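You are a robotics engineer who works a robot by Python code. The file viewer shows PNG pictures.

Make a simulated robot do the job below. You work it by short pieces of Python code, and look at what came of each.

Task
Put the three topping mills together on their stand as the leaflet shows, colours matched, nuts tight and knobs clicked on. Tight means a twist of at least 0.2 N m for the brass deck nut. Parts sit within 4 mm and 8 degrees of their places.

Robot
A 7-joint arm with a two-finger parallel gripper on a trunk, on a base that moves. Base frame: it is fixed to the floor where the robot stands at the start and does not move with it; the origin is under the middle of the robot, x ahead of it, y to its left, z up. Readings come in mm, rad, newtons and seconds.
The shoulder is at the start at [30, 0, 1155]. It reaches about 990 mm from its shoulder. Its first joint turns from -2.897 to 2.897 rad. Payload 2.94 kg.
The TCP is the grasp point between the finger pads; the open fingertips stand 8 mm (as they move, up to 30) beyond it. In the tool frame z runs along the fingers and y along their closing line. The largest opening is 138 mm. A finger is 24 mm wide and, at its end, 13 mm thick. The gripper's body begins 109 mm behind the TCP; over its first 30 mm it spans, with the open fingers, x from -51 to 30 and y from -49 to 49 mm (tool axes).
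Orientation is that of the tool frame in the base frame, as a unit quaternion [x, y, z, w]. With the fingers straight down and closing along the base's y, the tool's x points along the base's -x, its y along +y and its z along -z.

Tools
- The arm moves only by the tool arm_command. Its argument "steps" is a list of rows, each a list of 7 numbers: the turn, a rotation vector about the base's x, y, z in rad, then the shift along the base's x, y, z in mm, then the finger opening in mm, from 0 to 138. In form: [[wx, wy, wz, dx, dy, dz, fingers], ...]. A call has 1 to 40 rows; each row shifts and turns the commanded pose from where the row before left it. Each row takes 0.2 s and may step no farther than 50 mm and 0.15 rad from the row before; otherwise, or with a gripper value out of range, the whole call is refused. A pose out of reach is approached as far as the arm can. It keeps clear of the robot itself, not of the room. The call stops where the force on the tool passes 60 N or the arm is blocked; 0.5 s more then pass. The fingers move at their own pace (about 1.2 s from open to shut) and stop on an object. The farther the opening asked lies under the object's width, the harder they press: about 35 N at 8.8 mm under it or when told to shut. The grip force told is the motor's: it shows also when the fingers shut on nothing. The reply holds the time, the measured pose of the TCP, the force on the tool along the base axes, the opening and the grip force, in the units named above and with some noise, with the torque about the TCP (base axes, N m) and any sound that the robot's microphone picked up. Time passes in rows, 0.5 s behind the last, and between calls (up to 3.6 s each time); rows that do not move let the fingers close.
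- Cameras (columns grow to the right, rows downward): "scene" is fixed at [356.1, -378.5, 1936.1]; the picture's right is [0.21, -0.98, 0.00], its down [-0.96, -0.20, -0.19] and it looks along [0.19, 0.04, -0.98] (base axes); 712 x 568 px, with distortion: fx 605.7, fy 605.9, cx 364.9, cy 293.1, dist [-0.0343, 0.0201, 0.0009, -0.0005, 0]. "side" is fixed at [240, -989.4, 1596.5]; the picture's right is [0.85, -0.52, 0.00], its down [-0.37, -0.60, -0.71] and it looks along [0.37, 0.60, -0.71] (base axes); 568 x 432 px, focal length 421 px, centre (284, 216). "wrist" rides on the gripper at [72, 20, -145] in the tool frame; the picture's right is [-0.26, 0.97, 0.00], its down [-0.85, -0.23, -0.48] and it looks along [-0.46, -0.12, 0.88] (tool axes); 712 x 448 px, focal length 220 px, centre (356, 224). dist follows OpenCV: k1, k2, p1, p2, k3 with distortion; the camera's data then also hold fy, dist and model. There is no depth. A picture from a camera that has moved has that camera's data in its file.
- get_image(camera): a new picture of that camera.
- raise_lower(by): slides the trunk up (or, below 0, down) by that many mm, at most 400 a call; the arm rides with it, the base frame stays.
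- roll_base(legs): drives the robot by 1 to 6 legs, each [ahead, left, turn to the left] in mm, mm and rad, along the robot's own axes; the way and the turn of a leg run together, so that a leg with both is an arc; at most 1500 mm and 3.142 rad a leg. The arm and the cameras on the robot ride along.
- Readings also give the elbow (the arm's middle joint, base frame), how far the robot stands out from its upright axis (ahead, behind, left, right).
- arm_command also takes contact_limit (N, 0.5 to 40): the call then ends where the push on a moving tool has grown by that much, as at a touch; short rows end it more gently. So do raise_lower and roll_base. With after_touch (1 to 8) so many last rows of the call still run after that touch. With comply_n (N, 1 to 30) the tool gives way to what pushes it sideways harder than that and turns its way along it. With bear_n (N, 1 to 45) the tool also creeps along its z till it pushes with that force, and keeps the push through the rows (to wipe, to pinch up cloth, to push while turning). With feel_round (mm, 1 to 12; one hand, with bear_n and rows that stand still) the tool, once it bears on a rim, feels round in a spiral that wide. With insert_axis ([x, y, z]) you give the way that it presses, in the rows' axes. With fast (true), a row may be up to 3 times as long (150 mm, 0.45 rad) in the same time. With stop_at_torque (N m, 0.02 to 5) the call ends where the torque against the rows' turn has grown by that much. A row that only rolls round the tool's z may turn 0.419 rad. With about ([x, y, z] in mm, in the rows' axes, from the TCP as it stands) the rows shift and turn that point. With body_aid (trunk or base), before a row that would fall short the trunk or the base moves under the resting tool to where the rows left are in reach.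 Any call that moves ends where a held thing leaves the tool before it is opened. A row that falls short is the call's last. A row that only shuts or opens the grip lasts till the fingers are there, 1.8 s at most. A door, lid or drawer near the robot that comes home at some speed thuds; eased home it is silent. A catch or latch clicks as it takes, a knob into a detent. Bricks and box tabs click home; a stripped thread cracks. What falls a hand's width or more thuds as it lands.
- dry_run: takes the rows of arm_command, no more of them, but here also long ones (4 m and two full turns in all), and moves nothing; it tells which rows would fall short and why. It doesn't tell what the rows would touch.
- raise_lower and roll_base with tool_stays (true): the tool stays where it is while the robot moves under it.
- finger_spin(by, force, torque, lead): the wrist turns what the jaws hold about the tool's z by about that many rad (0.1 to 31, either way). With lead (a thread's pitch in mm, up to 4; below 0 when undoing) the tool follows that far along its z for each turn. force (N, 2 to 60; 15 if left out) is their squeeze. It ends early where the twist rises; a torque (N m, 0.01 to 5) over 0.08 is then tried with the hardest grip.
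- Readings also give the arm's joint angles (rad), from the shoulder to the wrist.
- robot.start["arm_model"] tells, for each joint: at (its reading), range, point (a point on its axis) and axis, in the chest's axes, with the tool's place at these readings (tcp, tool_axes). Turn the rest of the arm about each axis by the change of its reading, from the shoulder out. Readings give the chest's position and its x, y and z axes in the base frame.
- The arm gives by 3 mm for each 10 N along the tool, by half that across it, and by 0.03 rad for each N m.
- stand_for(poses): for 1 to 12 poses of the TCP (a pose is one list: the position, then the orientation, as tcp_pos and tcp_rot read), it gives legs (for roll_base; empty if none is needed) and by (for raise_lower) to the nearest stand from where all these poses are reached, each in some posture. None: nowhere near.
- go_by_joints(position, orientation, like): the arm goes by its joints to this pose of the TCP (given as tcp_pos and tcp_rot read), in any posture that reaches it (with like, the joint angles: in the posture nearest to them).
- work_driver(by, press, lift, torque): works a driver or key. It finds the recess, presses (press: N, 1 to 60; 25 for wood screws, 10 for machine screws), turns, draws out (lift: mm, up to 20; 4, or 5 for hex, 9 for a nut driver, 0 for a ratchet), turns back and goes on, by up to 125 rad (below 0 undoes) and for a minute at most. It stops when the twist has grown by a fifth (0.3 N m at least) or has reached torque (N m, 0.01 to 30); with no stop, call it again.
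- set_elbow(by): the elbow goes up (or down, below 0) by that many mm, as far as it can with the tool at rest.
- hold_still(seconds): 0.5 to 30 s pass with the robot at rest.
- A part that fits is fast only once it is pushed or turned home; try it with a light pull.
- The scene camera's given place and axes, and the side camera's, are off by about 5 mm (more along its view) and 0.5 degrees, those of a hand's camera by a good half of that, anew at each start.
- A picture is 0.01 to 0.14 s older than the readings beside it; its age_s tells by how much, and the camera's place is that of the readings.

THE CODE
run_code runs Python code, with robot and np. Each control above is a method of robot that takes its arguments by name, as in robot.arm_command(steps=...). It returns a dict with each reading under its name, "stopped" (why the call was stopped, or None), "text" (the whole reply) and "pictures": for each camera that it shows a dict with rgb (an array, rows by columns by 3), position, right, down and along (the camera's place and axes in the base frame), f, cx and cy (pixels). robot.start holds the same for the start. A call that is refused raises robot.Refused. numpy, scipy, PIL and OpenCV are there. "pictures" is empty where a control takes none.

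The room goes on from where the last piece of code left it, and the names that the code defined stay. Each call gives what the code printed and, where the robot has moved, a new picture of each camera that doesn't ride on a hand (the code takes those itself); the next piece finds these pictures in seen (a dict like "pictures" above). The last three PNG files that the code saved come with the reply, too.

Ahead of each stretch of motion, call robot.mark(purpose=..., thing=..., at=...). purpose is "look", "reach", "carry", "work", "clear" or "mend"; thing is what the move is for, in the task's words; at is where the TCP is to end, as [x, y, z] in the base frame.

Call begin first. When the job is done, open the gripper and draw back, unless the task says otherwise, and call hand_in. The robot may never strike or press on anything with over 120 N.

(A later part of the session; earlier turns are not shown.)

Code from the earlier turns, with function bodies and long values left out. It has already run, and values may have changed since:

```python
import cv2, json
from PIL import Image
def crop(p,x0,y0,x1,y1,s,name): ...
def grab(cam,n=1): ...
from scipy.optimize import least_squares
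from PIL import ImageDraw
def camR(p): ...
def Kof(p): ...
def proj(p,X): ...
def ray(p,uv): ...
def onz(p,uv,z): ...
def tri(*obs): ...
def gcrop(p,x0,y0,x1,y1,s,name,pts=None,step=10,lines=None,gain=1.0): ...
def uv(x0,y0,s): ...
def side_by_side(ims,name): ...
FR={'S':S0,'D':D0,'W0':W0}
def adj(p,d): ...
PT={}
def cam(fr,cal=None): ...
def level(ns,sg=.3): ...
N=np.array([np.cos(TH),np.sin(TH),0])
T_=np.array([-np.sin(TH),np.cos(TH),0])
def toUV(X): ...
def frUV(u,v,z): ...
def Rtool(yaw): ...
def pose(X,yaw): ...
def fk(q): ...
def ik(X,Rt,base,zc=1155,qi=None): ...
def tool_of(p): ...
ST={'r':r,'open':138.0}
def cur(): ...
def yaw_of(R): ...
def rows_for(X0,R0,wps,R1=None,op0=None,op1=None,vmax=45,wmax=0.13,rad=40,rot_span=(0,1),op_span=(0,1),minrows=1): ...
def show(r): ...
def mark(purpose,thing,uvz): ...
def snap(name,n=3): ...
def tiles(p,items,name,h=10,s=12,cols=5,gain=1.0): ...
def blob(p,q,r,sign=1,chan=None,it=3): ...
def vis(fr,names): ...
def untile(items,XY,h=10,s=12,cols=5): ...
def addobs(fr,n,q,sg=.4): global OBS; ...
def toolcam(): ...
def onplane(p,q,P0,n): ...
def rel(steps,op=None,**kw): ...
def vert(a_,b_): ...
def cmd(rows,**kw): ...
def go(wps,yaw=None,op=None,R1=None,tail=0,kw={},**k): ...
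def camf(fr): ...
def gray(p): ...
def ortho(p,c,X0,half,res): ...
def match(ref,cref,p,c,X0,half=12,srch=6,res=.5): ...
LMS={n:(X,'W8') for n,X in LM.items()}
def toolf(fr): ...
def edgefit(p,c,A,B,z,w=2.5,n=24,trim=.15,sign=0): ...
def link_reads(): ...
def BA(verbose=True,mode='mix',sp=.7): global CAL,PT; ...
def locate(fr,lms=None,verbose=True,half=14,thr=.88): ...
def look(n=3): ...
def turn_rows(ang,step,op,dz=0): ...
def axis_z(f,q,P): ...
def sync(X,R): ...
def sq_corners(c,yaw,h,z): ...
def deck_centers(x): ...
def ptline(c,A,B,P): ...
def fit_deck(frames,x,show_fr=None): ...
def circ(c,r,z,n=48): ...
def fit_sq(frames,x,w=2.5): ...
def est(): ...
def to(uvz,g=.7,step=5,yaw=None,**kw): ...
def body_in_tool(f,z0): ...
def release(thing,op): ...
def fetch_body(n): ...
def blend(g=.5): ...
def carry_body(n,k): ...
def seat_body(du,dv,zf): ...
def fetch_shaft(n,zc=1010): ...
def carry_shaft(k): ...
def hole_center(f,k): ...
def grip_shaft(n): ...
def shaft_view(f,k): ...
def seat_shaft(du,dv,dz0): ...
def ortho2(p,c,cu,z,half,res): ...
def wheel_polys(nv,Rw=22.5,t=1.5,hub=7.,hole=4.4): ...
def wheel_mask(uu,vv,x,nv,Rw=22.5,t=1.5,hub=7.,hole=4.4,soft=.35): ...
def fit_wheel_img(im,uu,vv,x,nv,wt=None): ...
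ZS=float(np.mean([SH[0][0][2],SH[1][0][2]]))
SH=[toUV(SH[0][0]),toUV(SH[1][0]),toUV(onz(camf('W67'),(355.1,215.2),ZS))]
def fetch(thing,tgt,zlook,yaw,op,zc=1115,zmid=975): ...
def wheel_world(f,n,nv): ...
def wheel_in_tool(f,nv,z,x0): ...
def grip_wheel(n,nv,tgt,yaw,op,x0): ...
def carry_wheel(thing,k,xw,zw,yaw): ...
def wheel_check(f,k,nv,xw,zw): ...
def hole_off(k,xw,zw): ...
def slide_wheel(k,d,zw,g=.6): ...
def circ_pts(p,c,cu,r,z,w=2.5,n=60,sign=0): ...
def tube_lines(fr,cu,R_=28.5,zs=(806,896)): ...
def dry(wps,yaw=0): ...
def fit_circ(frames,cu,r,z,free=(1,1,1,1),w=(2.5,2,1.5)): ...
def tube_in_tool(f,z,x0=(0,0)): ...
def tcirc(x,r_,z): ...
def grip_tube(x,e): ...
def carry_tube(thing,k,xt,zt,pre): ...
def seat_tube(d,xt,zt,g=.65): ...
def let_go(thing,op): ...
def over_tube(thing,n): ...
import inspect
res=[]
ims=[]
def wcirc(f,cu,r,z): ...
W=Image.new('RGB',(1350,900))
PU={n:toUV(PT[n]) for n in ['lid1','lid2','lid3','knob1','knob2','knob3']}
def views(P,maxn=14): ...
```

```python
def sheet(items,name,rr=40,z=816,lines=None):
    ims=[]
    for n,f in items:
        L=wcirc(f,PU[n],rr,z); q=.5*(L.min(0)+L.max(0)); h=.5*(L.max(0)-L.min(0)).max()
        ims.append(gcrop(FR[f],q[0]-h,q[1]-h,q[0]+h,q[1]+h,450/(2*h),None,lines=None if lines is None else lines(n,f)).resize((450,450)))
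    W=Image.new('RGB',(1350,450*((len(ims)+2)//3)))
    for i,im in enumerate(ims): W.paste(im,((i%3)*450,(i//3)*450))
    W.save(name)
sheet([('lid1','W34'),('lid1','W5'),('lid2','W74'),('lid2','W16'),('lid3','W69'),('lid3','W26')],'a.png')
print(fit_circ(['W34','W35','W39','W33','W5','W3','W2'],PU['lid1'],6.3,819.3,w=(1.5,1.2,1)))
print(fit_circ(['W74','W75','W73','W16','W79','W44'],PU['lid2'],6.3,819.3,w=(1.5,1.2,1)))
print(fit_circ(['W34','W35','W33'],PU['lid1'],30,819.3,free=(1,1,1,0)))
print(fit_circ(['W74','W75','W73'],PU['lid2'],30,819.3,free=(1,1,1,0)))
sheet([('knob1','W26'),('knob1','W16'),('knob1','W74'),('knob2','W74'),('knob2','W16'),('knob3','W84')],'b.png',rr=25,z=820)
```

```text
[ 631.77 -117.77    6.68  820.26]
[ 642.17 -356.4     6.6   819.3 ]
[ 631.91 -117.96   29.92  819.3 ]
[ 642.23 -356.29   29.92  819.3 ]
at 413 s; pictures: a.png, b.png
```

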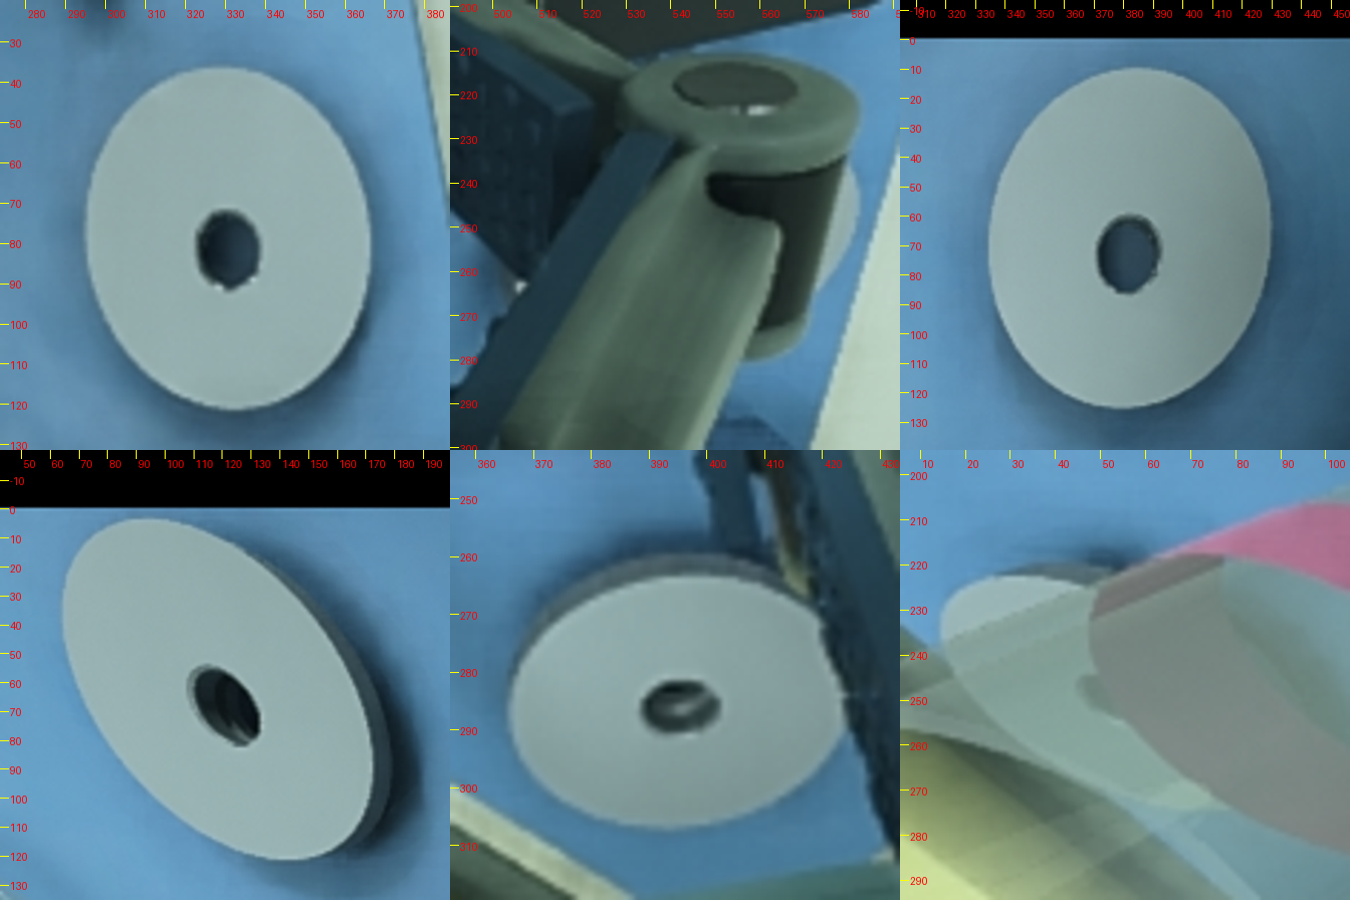

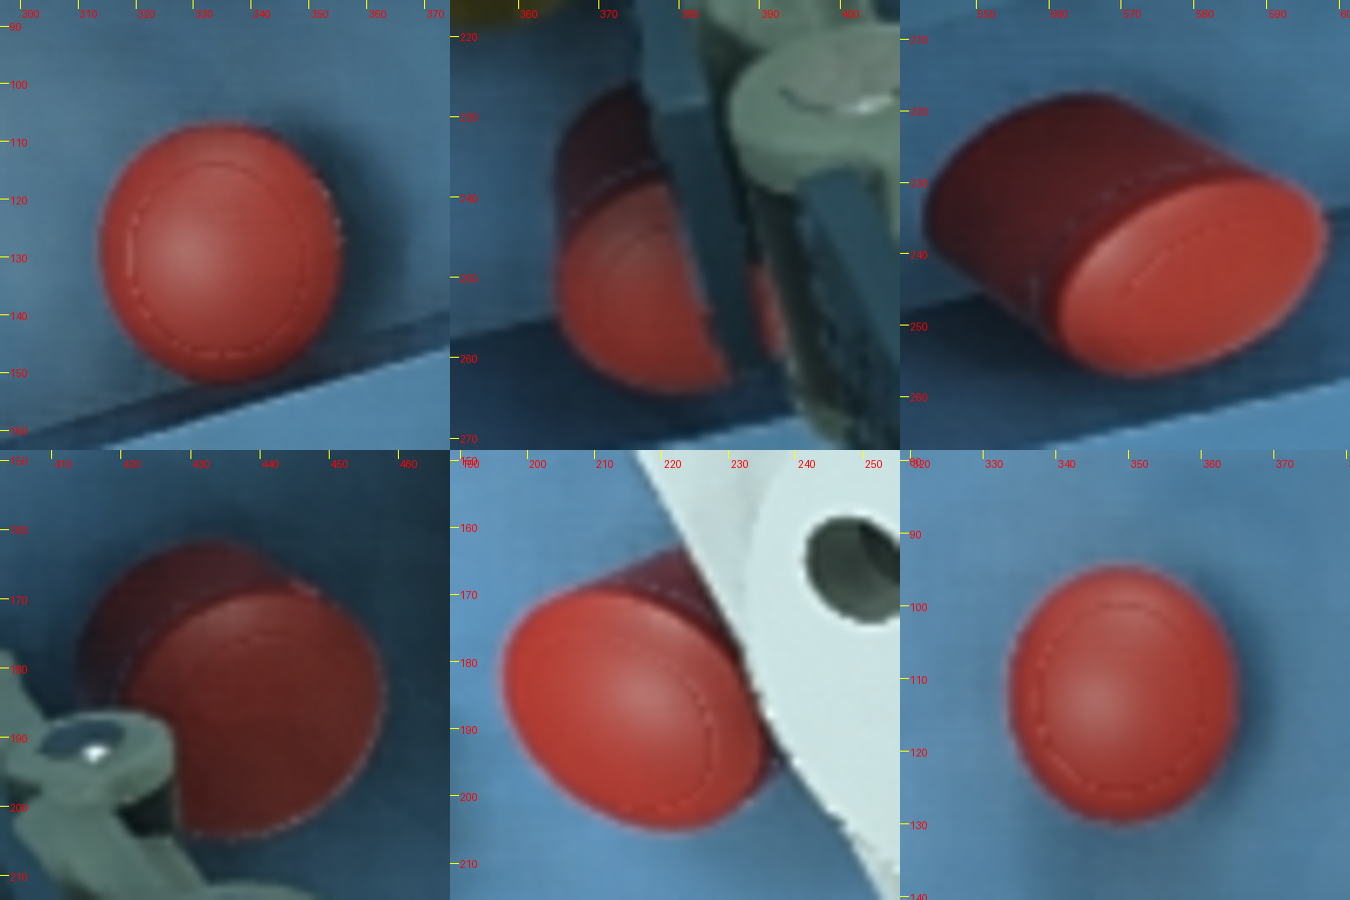

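```python
import types
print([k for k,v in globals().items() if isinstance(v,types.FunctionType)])
print(SH,ZS)
for k in range(3):
    print(k,[v for v in views(frUV(SH[k][0],SH[k][1],ZS),60) if int(v[0][1:])>=85])
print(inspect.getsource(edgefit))
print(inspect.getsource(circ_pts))
```

```text
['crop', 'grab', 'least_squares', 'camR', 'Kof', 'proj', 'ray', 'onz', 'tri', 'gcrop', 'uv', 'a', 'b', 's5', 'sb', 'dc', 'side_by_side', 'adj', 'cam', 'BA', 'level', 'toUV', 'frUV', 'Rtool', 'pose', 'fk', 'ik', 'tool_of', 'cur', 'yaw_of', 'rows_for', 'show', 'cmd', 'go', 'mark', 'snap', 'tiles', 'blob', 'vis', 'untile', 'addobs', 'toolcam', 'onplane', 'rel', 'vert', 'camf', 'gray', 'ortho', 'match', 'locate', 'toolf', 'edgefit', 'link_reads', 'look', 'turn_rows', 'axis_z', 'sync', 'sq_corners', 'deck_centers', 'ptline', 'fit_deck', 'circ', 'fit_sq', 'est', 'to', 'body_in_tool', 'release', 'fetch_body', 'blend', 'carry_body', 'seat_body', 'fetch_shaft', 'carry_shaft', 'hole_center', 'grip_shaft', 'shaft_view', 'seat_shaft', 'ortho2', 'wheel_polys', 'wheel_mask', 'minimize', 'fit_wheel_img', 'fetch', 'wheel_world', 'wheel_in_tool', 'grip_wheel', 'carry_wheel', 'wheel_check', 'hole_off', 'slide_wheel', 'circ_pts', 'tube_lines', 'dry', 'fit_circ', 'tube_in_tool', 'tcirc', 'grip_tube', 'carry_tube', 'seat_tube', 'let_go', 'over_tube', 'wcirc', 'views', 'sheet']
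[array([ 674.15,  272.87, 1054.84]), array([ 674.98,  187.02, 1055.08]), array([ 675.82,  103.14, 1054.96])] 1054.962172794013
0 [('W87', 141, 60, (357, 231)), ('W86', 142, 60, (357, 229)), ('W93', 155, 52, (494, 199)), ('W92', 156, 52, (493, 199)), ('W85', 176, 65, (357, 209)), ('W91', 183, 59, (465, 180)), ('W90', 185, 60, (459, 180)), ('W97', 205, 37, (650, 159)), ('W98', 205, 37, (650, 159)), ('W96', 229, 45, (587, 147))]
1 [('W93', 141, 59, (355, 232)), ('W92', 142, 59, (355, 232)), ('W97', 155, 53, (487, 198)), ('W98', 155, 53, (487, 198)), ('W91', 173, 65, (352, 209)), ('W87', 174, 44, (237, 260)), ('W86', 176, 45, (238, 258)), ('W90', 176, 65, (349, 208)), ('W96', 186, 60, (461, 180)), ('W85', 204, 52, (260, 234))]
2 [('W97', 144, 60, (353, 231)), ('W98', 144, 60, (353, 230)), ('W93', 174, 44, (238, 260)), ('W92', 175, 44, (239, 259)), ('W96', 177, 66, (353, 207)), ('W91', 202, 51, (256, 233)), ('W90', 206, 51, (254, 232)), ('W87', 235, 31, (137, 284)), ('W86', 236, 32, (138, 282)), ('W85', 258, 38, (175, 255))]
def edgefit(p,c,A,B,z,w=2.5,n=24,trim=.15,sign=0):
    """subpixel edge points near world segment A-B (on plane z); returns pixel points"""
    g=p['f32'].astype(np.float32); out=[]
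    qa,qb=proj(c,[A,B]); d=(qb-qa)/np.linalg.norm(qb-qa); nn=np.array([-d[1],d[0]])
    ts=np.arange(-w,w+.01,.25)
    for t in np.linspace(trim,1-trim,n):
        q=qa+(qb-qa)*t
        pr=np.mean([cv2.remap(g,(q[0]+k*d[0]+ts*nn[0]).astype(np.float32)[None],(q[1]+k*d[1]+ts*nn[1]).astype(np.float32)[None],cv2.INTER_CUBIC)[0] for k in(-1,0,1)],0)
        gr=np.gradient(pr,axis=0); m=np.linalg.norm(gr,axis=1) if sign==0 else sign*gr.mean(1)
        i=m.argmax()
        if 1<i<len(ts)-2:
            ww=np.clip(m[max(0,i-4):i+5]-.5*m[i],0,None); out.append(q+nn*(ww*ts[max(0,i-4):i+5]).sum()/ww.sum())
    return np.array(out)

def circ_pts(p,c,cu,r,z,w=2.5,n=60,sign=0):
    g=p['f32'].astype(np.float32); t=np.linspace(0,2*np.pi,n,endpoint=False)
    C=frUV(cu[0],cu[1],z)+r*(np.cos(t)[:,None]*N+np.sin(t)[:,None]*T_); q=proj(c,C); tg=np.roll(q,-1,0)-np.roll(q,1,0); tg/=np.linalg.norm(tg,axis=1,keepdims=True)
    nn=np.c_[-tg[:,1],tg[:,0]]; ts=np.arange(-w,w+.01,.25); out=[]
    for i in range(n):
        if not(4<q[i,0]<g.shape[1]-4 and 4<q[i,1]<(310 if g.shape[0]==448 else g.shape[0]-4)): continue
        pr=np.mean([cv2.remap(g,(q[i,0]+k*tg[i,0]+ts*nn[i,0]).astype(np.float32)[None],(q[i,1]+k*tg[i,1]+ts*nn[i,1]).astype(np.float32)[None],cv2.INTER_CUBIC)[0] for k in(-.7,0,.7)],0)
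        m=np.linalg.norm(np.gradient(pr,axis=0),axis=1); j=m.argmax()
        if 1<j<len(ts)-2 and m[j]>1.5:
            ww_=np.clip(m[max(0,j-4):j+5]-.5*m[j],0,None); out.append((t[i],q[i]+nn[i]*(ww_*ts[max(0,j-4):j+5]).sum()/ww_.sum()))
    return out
at 413 s; pictures: none, as the robot has not moved
```

```python
def topview(f,cu,z,half=10,s=16,marks=()):
    n=2*half*s; a=(np.arange(n)+.5)/s-half
    VV,UU=np.meshgrid(cu[1]-a,cu[0]-a)   # up = +u, left = +v
    P=UU[...,None]*N+VV[...,None]*T_+np.array([0,0,z])
    q=proj(camf(f),P.reshape(-1,3)).reshape(n,n,2).astype(np.float32)
    im=cv2.remap(FR[f]['f32'].astype(np.float32),q[...,0],q[...,1],cv2.INTER_CUBIC)
    lo,hi=np.percentile(im,1),np.percentile(im,96)
    im=Image.fromarray(np.clip((im-lo)/(hi-lo)*235+10,0,255).astype(np.uint8)); d=ImageDraw.Draw(im)
    T=lambda u,v:((cu[1]-v+half)*s,(cu[0]-u+half)*s)
    for (u,v,yw) in marks:
        c,s_=np.cos(np.radians(yw)),np.sin(np.radians(yw))
        for a_,b_ in [(4,4),(4,-4),(-4,-4),(-4,4)]:
            X,Y=T(u+a_*c-b_*s_,v+a_*s_+b_*c); d.line([(X-4,Y),(X+4,Y)],fill=(255,0,0)); d.line([(X,Y-4),(X,Y+4)],fill=(255,0,0))
    d.text((3,3),f,fill=(255,255,0)); return im
def grid(ims,nc,name):
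    w,h=ims[0].size; W=Image.new('RGB',(w*nc,h*((len(ims)+nc-1)//nc)))
    for i,im in enumerate(ims): W.paste(im,((i%nc)*w,(i//nc)*h))
    W.save(name)
SF=[['W87','W85','W93','W98'],['W93','W91','W98','W96'],['W98','W96','W93','W91']]
grid([topview(f,SH[k],ZS,marks=[(SH[k][0],SH[k][1],0)]) for k in range(3) for f in SF[k]],4,'a.png')
```

```text
at 413 s; pictures: a.png
```

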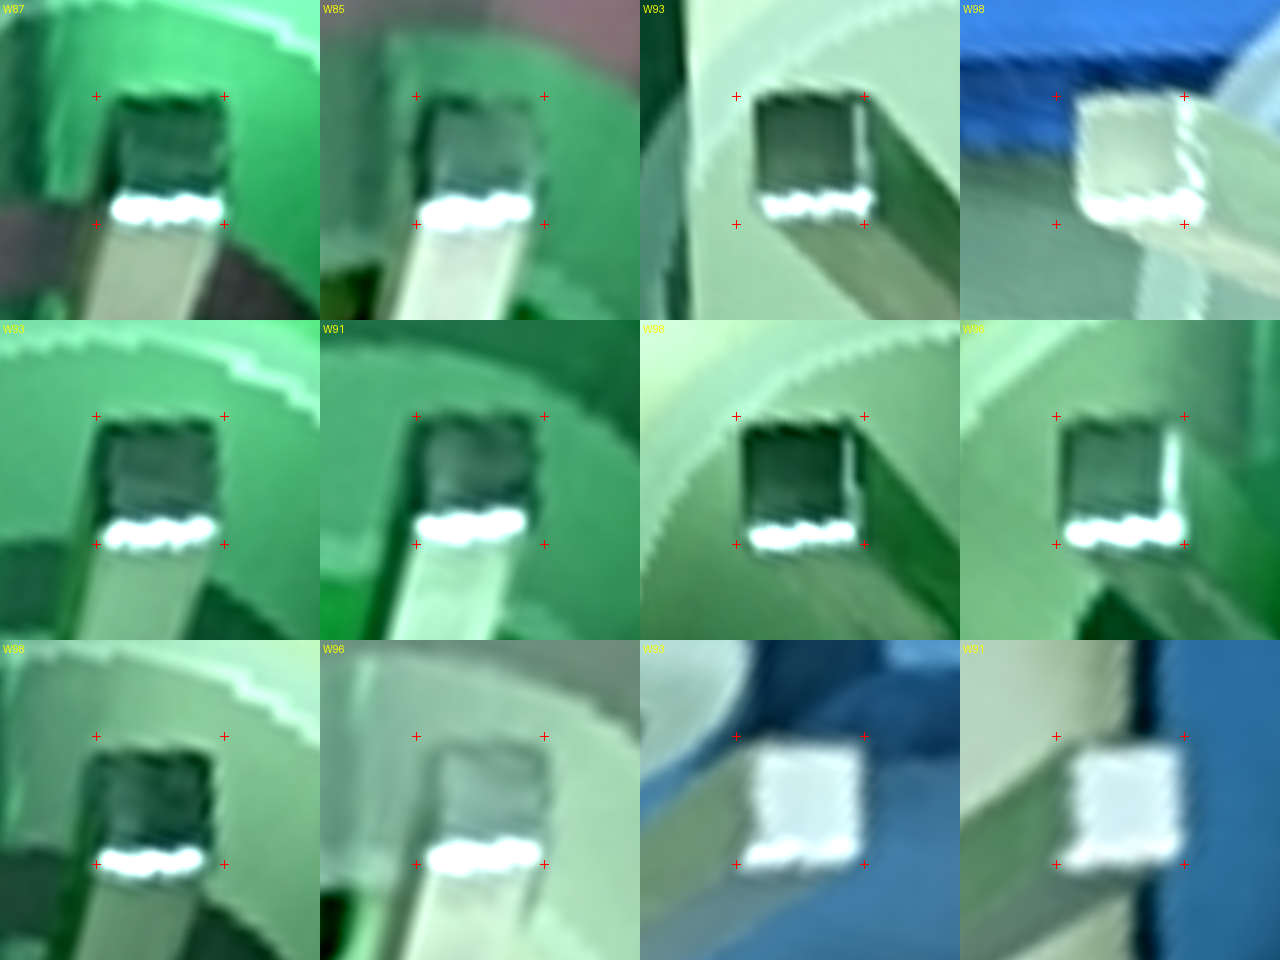

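```python
SH2=[np.array([674.55,272.3]),np.array([675.1,187.2]),np.array([675.35,103.3])]
PU['lid1']=np.array([631.85,-117.9,819.3]); PU['lid2']=np.array([642.2,-356.35,819.3])
RL,RH,ZL=29.95,6.6,819.3
def lid_in_tool(f,z,x0=(0,0),free_z=False):
    tc=toolcam(); x=np.array([x0[0],x0[1],z],float)
    for w_ in (3,2,1.5):
        P=[];Rr=[]
        for r_,an,ww in [(RL,np.linspace(125,235,30),w_),(RL,np.linspace(-50,50,24),min(w_,1.5)),(RH,np.linspace(0,360,24,endpoint=False),min(w_,2))]:
            for a_ in np.radians(an):
                C=lambda b_:[x[0]+r_*np.cos(b_),x[1]+r_*np.sin(b_),x[2]]
                e=edgefit(FR[f],tc,np.array(C(a_-.03)),np.array(C(a_+.03)),0,w=ww,n=1,trim=.5)
                if len(e): P.append(e[0]); Rr.append(r_)
        def res(y):
            Y=np.array([onplane(tc,q,[0,0,y[2] if free_z else z],[0,0,1]) for q in P])
            return np.r_[(np.hypot(Y[:,0]-y[0],Y[:,1]-y[1])-np.array(Rr))/.25,(y[2]-z)/3]
        x=least_squares(res,x,loss='cauchy').x
    return x
def show_lid(f,x,name='a.png'):
    gcrop(FR[f],290,130,430,260,7,name,lines=[tcirc(x,RL,x[2]),tcirc(x,RH,x[2])])
def over_lid(thing,n):
    t=PU[n]
    f,X,R=fetch(thing,(t[0],t[1],842),862,0,73,zc=1120,zmid=935)
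    e=R.T@(frUV(*t)-X); x=lid_in_tool(f,e[2],e[:2]); print(e,x,lid_in_tool(f,e[2],e[:2],True)); show_lid(f,x,'b.png'); return x
x=over_lid('grey lid','lid1')
```

```text
t 415.9 stop: None | uvz [ 633.26 -118.93  859.92] read [ 633.24 -119.32  858.7 ] yaw-TH -0.02 tilt [0.01 0.06] F [-0.09 -0.03 -0.1 ] Tq [-0.01 -0.03  0.02] open 72.6 grip 0.1
    ["joints allow a turn about the tool's z of: [4.014, -4.014]"]
    meas-cmd [ 1.41 -1.03 -2.08] [ 0.01  0.06 -0.02]
W99 located [ 633.35 -118.83  860.33] yaw -0.03 tilt [0.   0.05] n 2 rms 0.05
[ 1.46  0.93 41.03] [ 0.62  1.28 41.03] [ 0.68  1.29 40.89]
at 416 s; pictures: scene, side, b.png
```

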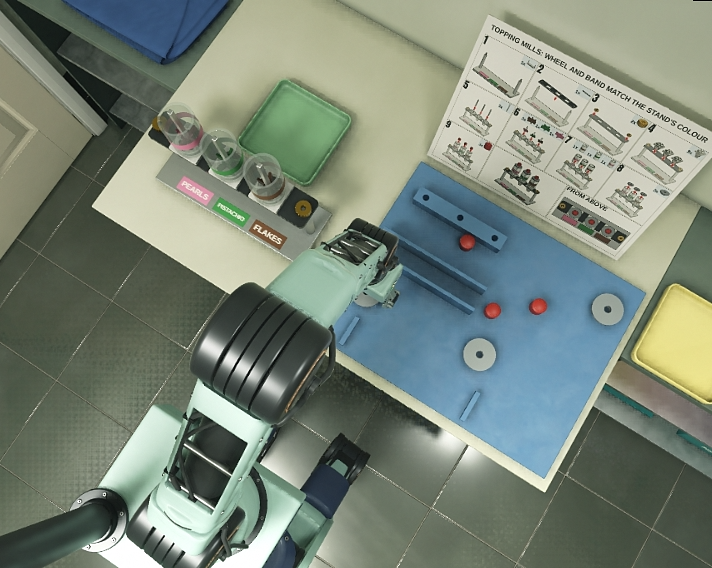

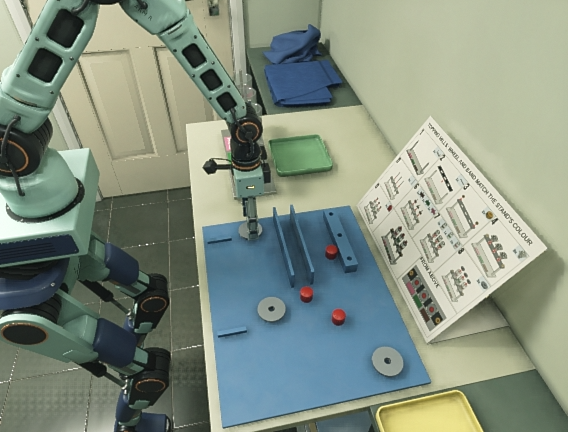

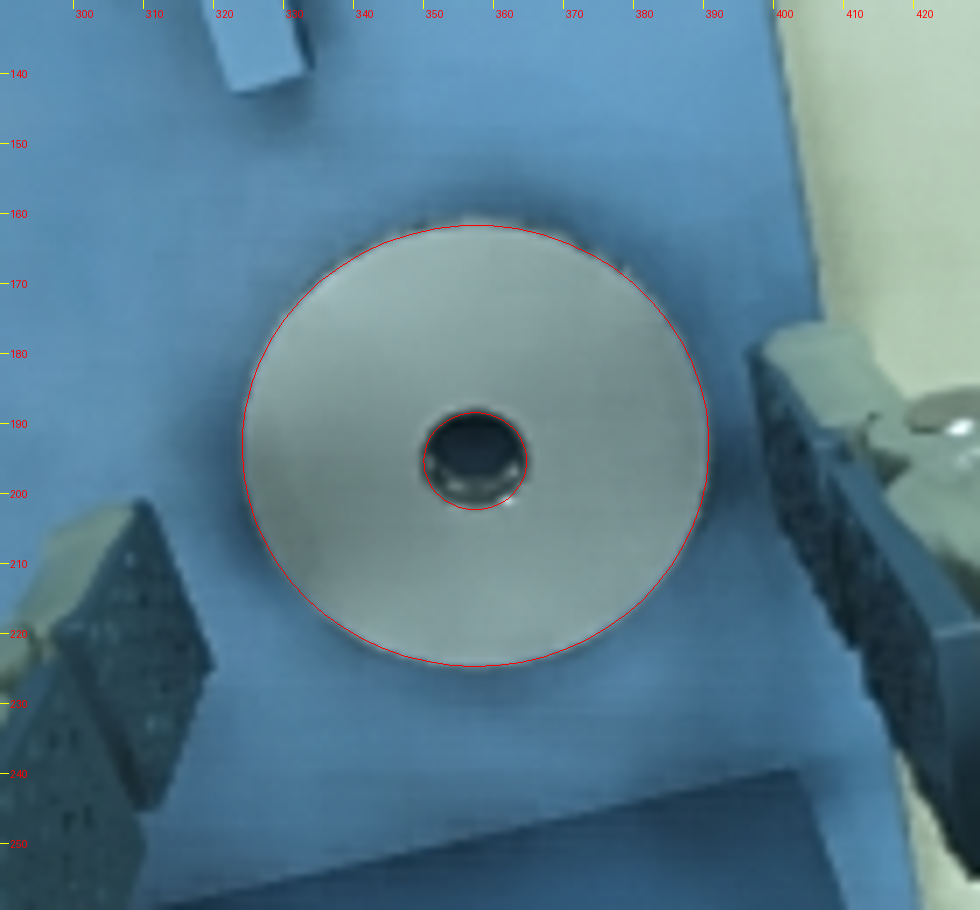

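```python
def grip_lid(x,n,zg=22.3):
    X,R=ST['LX'],ST['LR']; c=toUV(X+R@x); tz=c[2]+zg
    tz+= .4*(X[2]-ST['cmd'][2])   # part of the height error is transient
    r=to((c[0],c[1],tz),g=.6,step=7,contact_limit=5)
    if r['stopped']: print('touched'); return None
    LMS.pop(n,None)
    rel([(0,0,0)],op=52)
    f,X,R=look(); z=X[2]-ZL; x=lid_in_tool(f,z); x2=lid_in_tool(f,z,x[:2],True); print('in hand',x,x2); blend(.4)
    show_lid(f,x2); return x2
xl=grip_lid(x,'lid1')
```

```text
t 417.0 stop: None | uvz [ 631.39 -116.93  842.22] read [ 632.51 -116.39  840.2 ] yaw-TH 0.07 tilt [0.04 0.14] F [-0.02  0.63  0.8 ] Tq [0.01 0.01 0.04] open 72.6 grip 0.0
    ["joints allow a turn about the tool's z of: [4.014, -4.014]"]
    meas-cmd [-0.07  0.21 -0.38] [0.04 0.14 0.07]
t 418.3 stop: None | uvz [ 632.49 -117.34  841.72] read [ 632.51 -116.39  840.6 ] yaw-TH 0.12 tilt [ 0.03 -0.1 ] F [-0.45  0.37 -0.8 ] Tq [-0.    0.01 -0.01] open 59.1 grip 20.6
    ['mean force: [-0.09, 0.17, 0.31]', "joints allow a turn about the tool's z of: [4.014, -4.014]"]
    meas-cmd [ 1.03 -0.2  -0.88] [ 0.03 -0.1   0.12]
W100 located [ 631.98 -116.62  840.61] yaw 0.11 tilt [ 0.05 -0.09] n 1 rms 0.03
in hand [-0.29 -0.21 21.31] [-0.43 -0.25 21.62]
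at 418 s; pictures: scene, side, a.png
```

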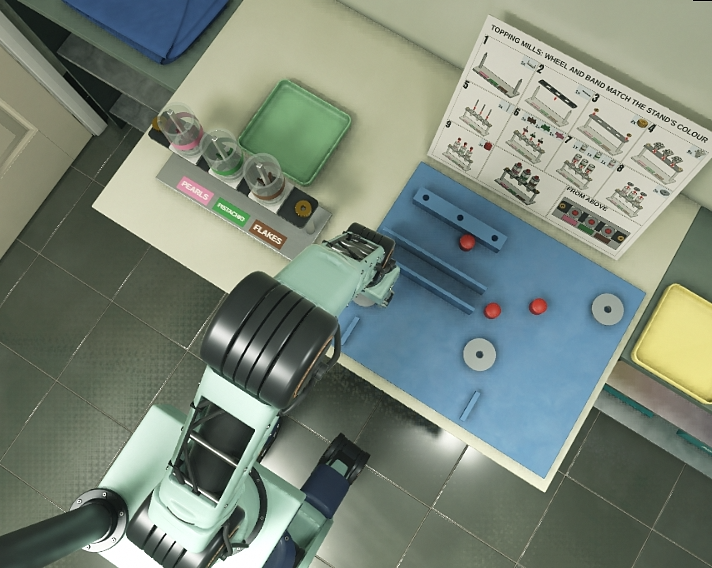

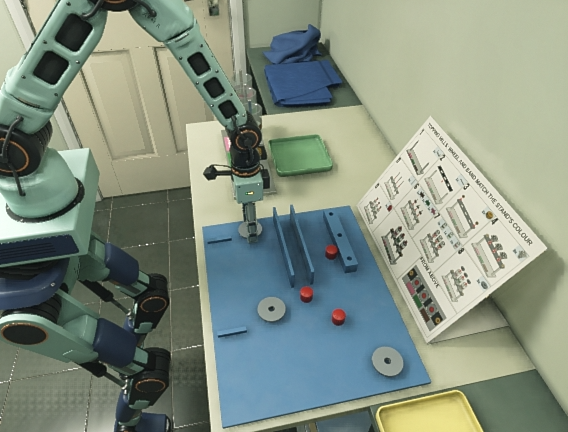

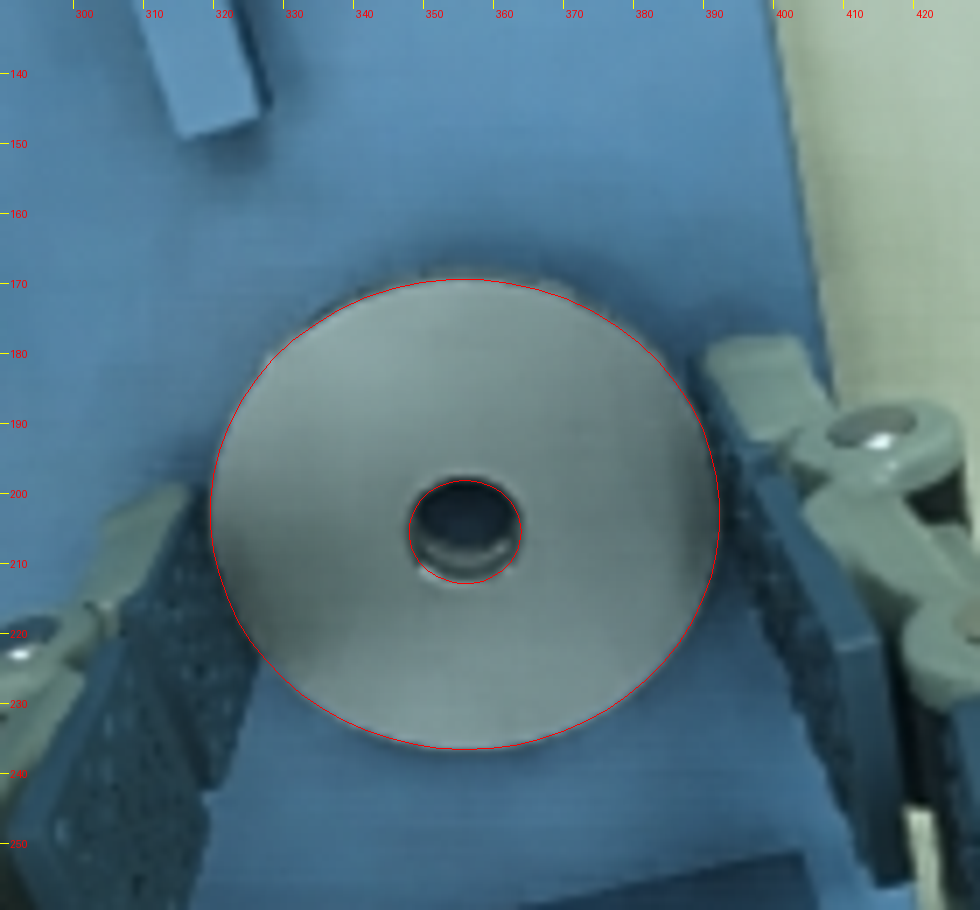

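```python
HL=13.7
def lid_err(k,xl,f,X,R):
    x=lid_in_tool(f,xl[2],xl[:2]); b=toUV(X+R@[x[0],x[1],xl[2]+8]); d=np.r_[SH2[k],ZS]-b
    print('in hand',x,'shaft - hole',d[:2],'plug bottom over shaft top %.1f'%(X[2]-xl[2]-HL-ZS))
    sq=np.array([frUV(SH2[k][0]+a_,SH2[k][1]+b_,ZS) for a_,b_ in[(4,4),(4,-4),(-4,-4),(-4,4),(4,4)]])
    gcrop(FR[f],290,130,430,260,7,'a.png',lines=[tcirc(x,RL,x[2]),tcirc(x,RH,x[2]),proj(camf(f),sq)],gain=1.3)
    return d
def carry_lid(k,xl,zup=905):
    u0,v0,_=toUV(ST['cmd']); tu,tv=SH2[k][0]+xl[0],SH2[k][1]-xl[1]; mark('carry','grey lid',(tu,tv,1035.5+xl[2]))
    zh=ZS+HL+xl[2]+30; zl=ZS+HL+xl[2]+5
    go([(u0,v0,zup),(tu+.1*(u0-tu),0,zh-4),(tu,tv,zh),(tu,tv,zl)],yaw=0.1,rad=[30,60,22])
    f,X,R=look(); return lid_err(k,xl,f,X,R)
d=carry_lid(0,xl)
```

```text
t 421.9 stop: None | uvz [ 673.83  273.99 1094.43] read [ 673.76  273.17 1093.3 ] yaw-TH 0.06 tilt [ 0.11 -0.21] F [ 0.22 -0.03 -0.6 ] Tq [0.01 0.03 0.  ] open 59.1 grip 20.5
    ["joints allow a turn about the tool's z of: [2.443, -4.189]"]
    meas-cmd [-0.28  1.44 -0.85] [ 0.11 -0.21 -0.04]
W101 located [ 673.06  274.   1094.34] yaw 0.06 tilt [ 0.09 -0.2 ] n 10 rms 0.08
in hand [-0.26 -0.29 21.62] shaft - hole [ 1.13 -1.45] plug bottom over shaft top 4.1
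at 422 s; pictures: scene, side, a.png
```

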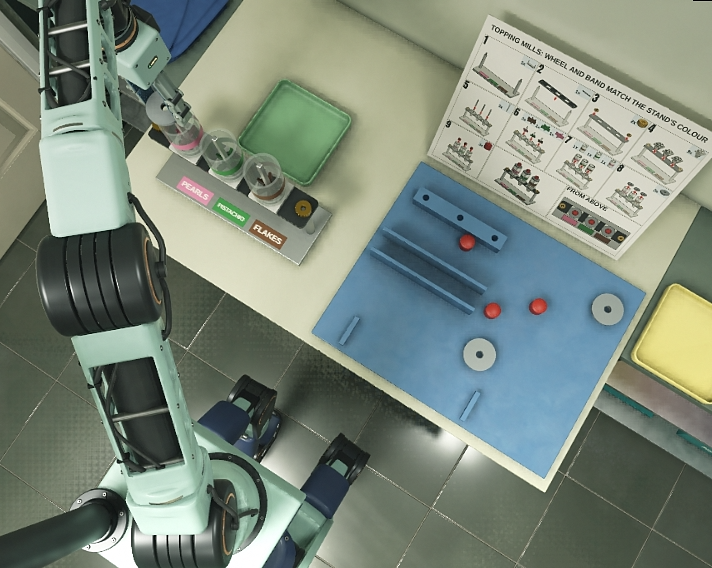

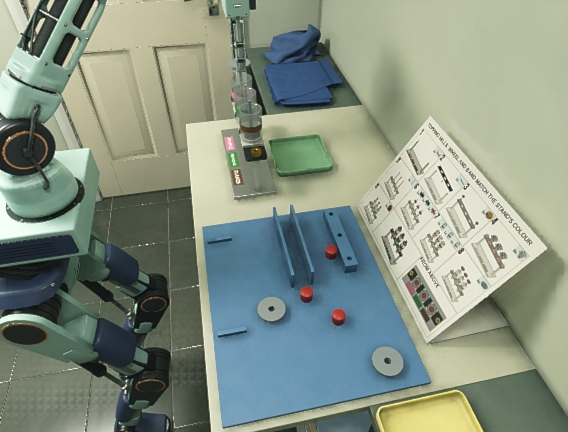

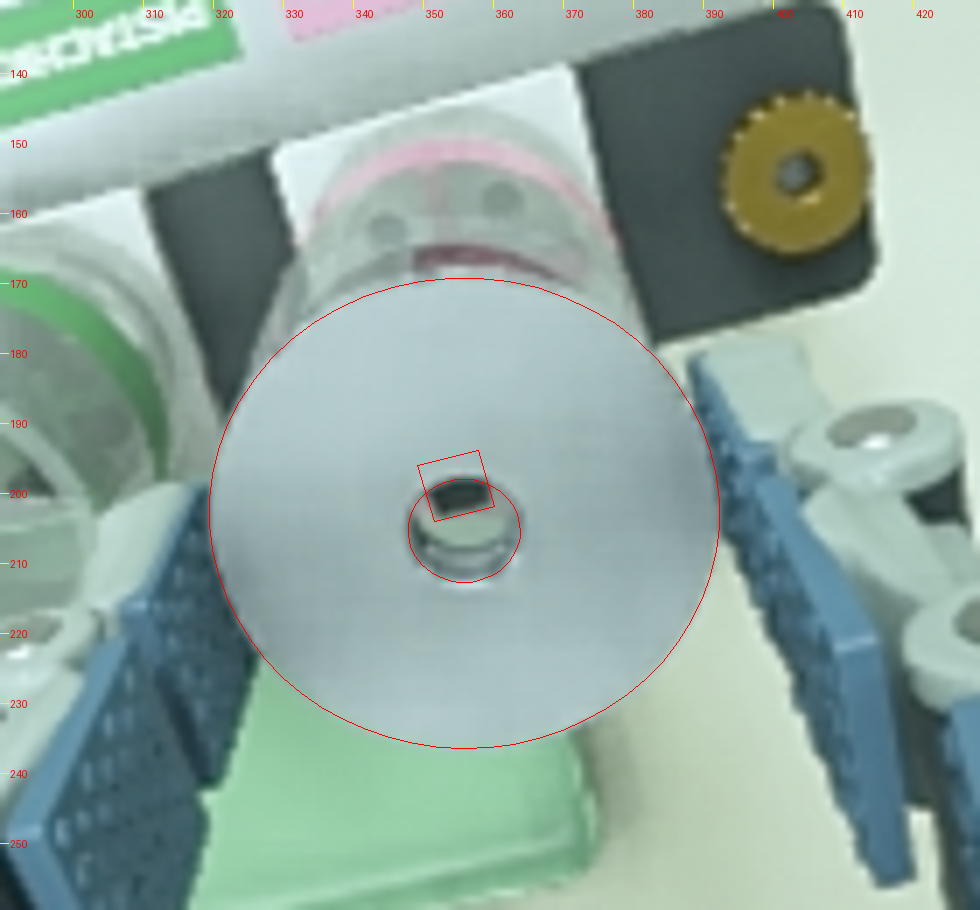

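```python
rel([(d[0]*.7,d[1]*.7,-4),(0,0,-3.5)],contact_limit=3)
f,X,R=look(); d=lid_err(0,xl,f,X,R)
```

```text
t 422.7 stop: None | uvz [ 674.34  273.76 1089.57] read [ 675.07  273.64 1087.9 ] yaw-TH 0.01 tilt [ 0.07 -0.16] F [ 0.39  0.67 -0.7 ] Tq [-0.03 -0.01  0.  ] open 59.1 grip 20.3
    ["joints allow a turn about the tool's z of: [2.443, -4.189]"]
    meas-cmd [-0.57  2.23  1.79] [ 0.07 -0.16 -0.09]
W102 located [ 674.42  274.19 1088.62] yaw 0.06 tilt [ 0.08 -0.14] n 10 rms 0.08
in hand [-0.24 -0.29 21.62] shaft - hole [-0.17 -1.64] plug bottom over shaft top -1.7
at 423 s; pictures: scene, side, a.png
```

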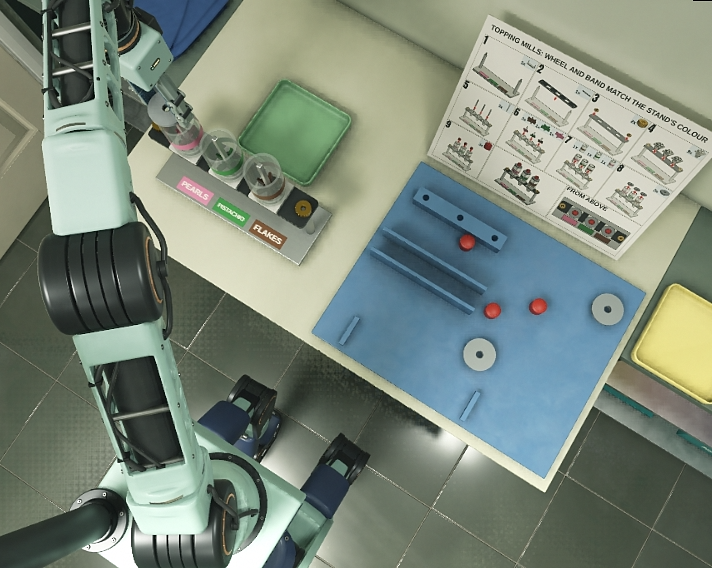

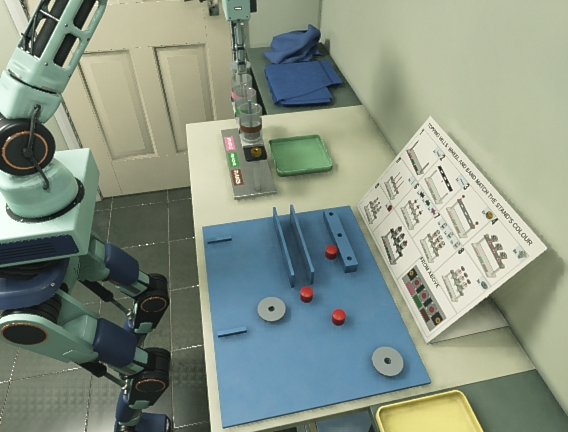

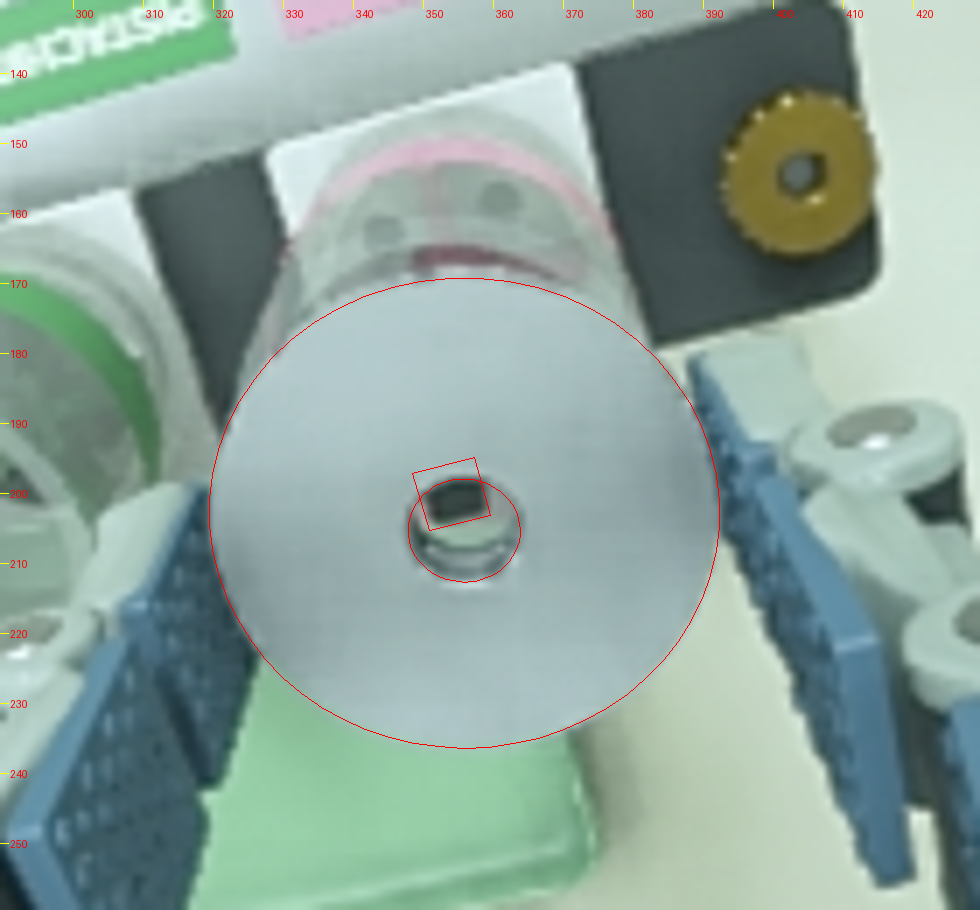

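```python
ZTT=1029.5
def seat_lid(k,xl,d,g=.9,lim=3):
    tot=ST['LX'][2]-xl[2]-6-ZTT+3.; n=int(np.ceil((tot-10)/4.5))
    r=rel([(d[0]*g,d[1]*g,-1.5),(0,0,-2.5),(0,0,-3),(0,0,-3)]+[(0,0,-(tot-10)/n)]*n,contact_limit=lim)
    f,X,R=look(); x2=lid_in_tool(f,xl[2],xl[:2],True); print('in hand',x2,'lid top z %.1f'%(X[2]-x2[2]))
    return lid_err(k,xl,f,X,R)
d=seat_lid(0,xl,d)
```

```text
t 425.2 stop: stopped in row 10: the force on the tool changed by as much as was asked; the commanded pose now lies on the row's line, as far along as the tool got | uvz [ 674.77  270.92 1061.62] read [ 675.27  271.05 1059.  ] yaw-TH 0.03 tilt [ 0.17 -0.22] F [-0.77  0.36  0.6 ] Tq [ 0.02  0.01 -0.01] open 59.1 grip 21.0
    ["joints allow a turn about the tool's z of: [2.443, -4.189]", "stopped in row 10: the force on the tool changed by as much as was asked; the commanded pose now lies on the row's line, as far along as the tool got"]
    meas-cmd [0. 0. 0.] [0. 0. 0.]
W103 located [ 674.44  271.18 1060.13] yaw 0.04 tilt [ 0.16 -0.19] n 10 rms 0.07
in hand [ 1.55  0.17 18.5 ] lid top z 1041.6
in hand [-0.34 -0.4  21.62] shaft - hole [-0.32  1.44] plug bottom over shaft top -30.2
at 425 s; pictures: scene, side, a.png
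```

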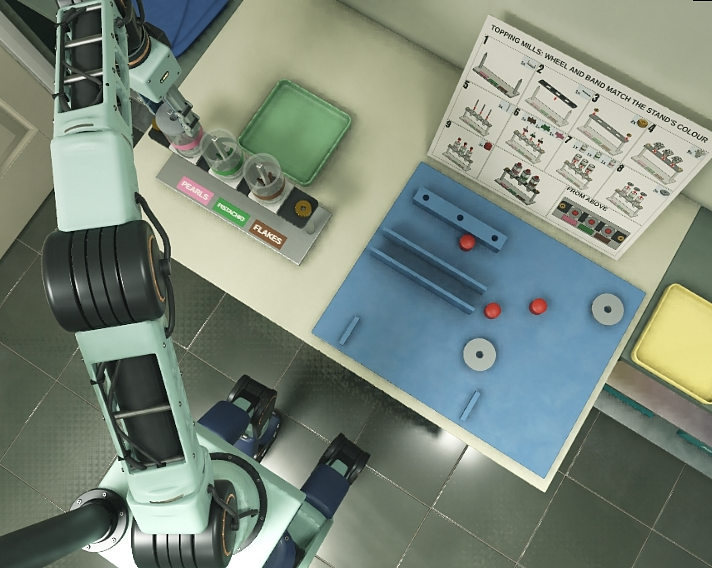

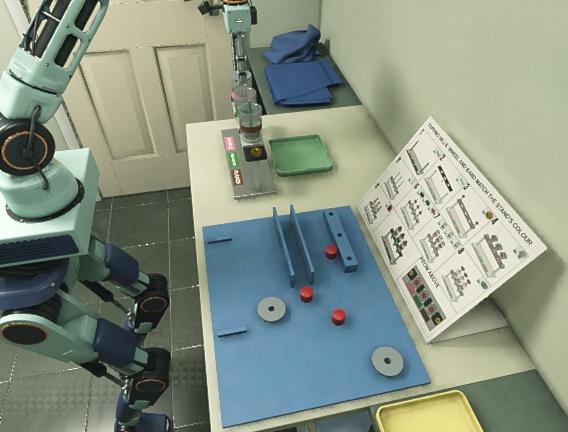

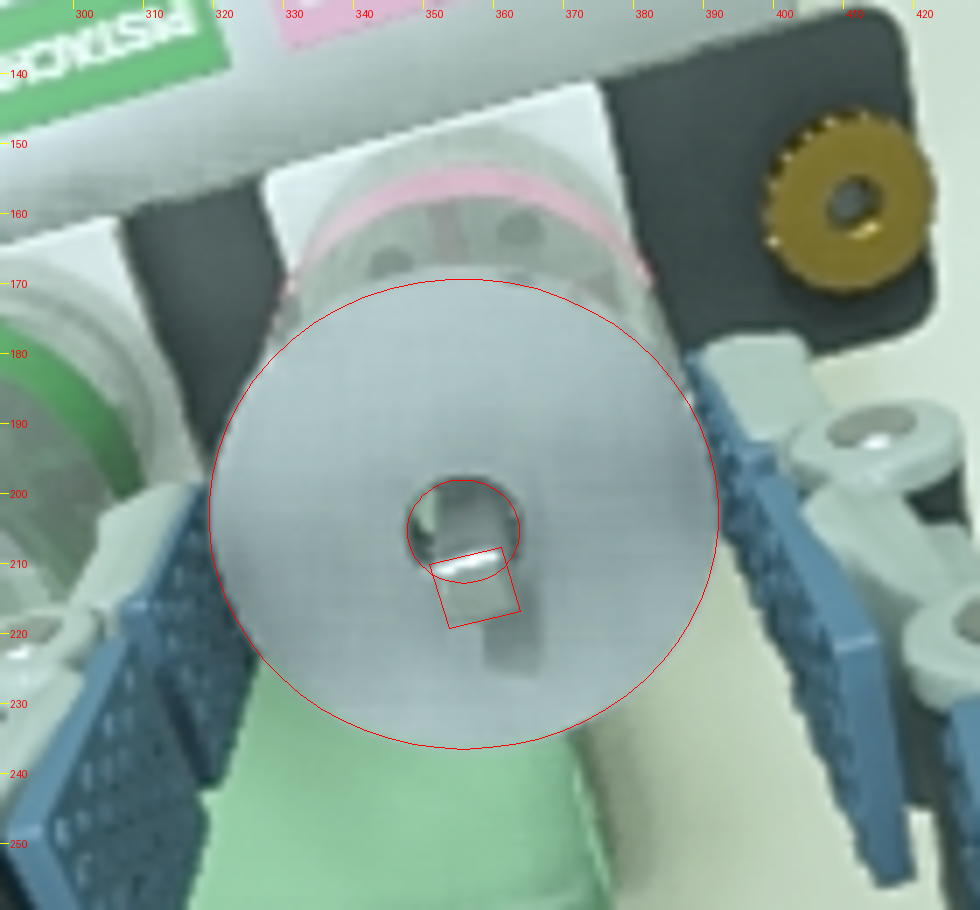

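```python
mark('clear','grey lid',toUV(ST['LX'])); est(); rel([(0,0,1)],op=68)
f,X,R=look(); blend(.4)
x2=lid_in_tool(f,X[2]-1035.5,xl[:2]); print(x2,toUV(X+R@x2)); show_lid(f,x2)
```

```text
t 425.8 stop: None | uvz [ 674.25  269.01 1061.21] read [ 676.2   269.05 1060.5 ] yaw-TH 0.17 tilt [ 0.01 -0.09] F [-0.51 -0.93  0.3 ] Tq [-0.01  0.04  0.04] open 68.4 grip 0.0
    ["joints allow a turn about the tool's z of: [2.443, -4.189]"]
    meas-cmd [-0.18 -2.17  0.08] [-0.15  0.1   0.13]
W104 located [ 675.22  270.32 1060.55] yaw 0.08 tilt [ 0.08 -0.09] n 10 rms 0.09
[ 0.5   0.79 25.05] [ 674.76  271.15 1035.5 ]
at 426 s; pictures: scene, side, a.png
```

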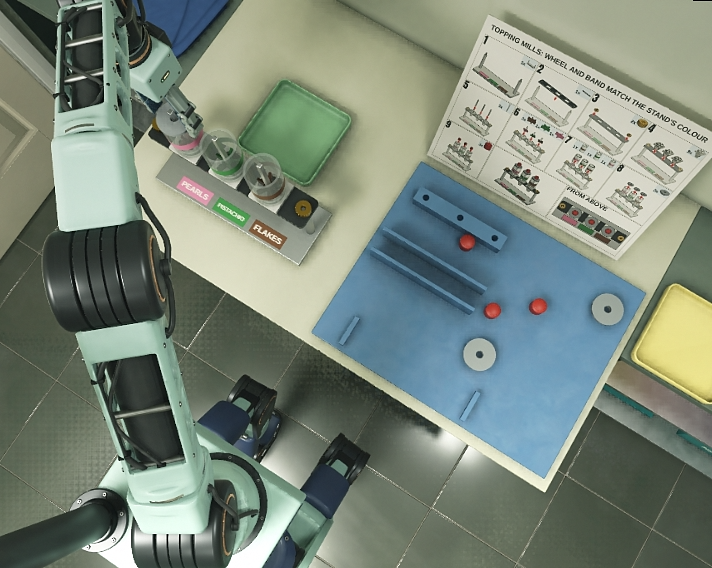

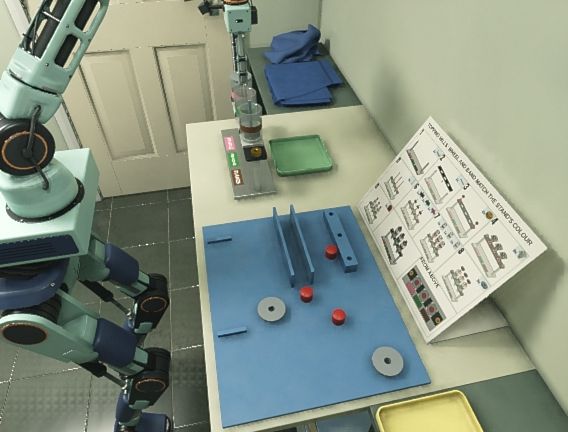

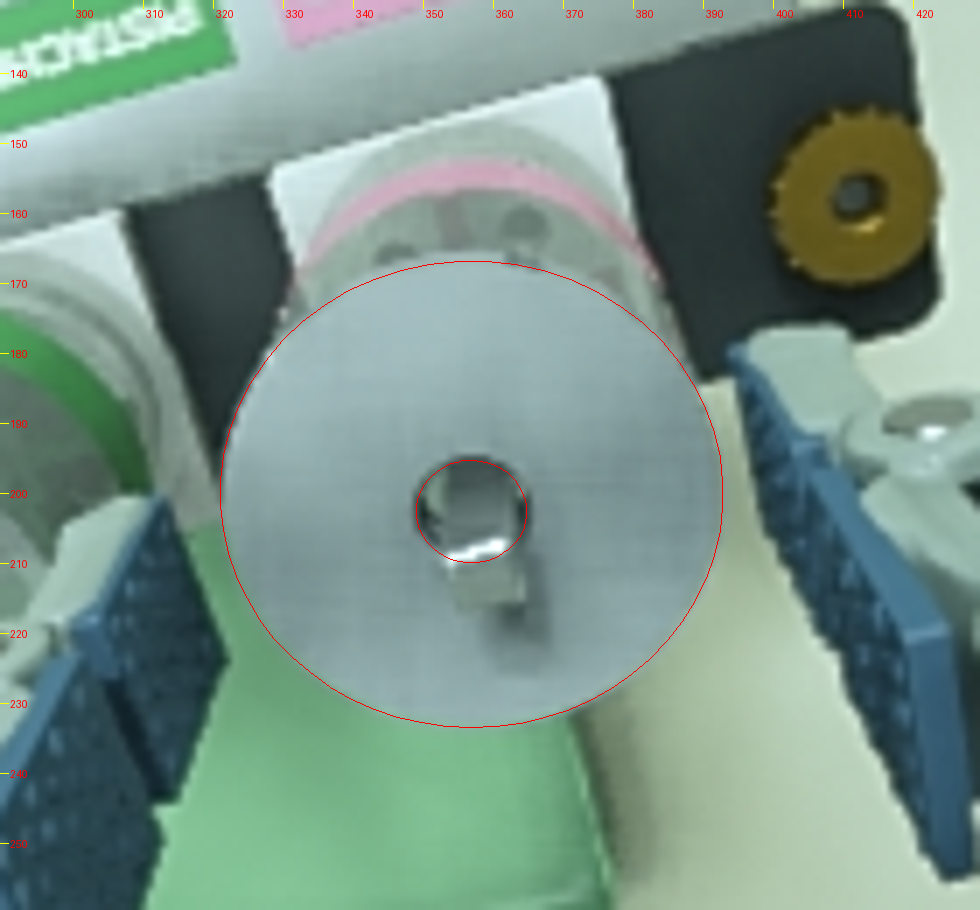

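```python
x=over_lid('grey lid','lid2')
```

```text
t 430.4 stop: None | uvz [ 641.64 -356.99  863.54] read [ 641.85 -358.02  863.9 ] yaw-TH 0.20 tilt [-0.16 -0.23] F [ 0.79 -0.14  0.4 ] Tq [ 0.01 -0.01  0.01] open 72.7 grip 0.0
    ["joints allow a turn about the tool's z of: [4.363, -3.316]"]
    meas-cmd [-0.56 -0.64  1.54] [-0.16 -0.23  0.2 ]
W105 located [ 642.25 -357.74  863.96] yaw 0.20 tilt [-0.16 -0.24] n 1 rms 0.02
[ 0.22  1.52 44.65] [ 0.01  1.35 44.65] [ 0.07  1.37 44.5 ]
at 430 s; pictures: scene, side, b.png
```

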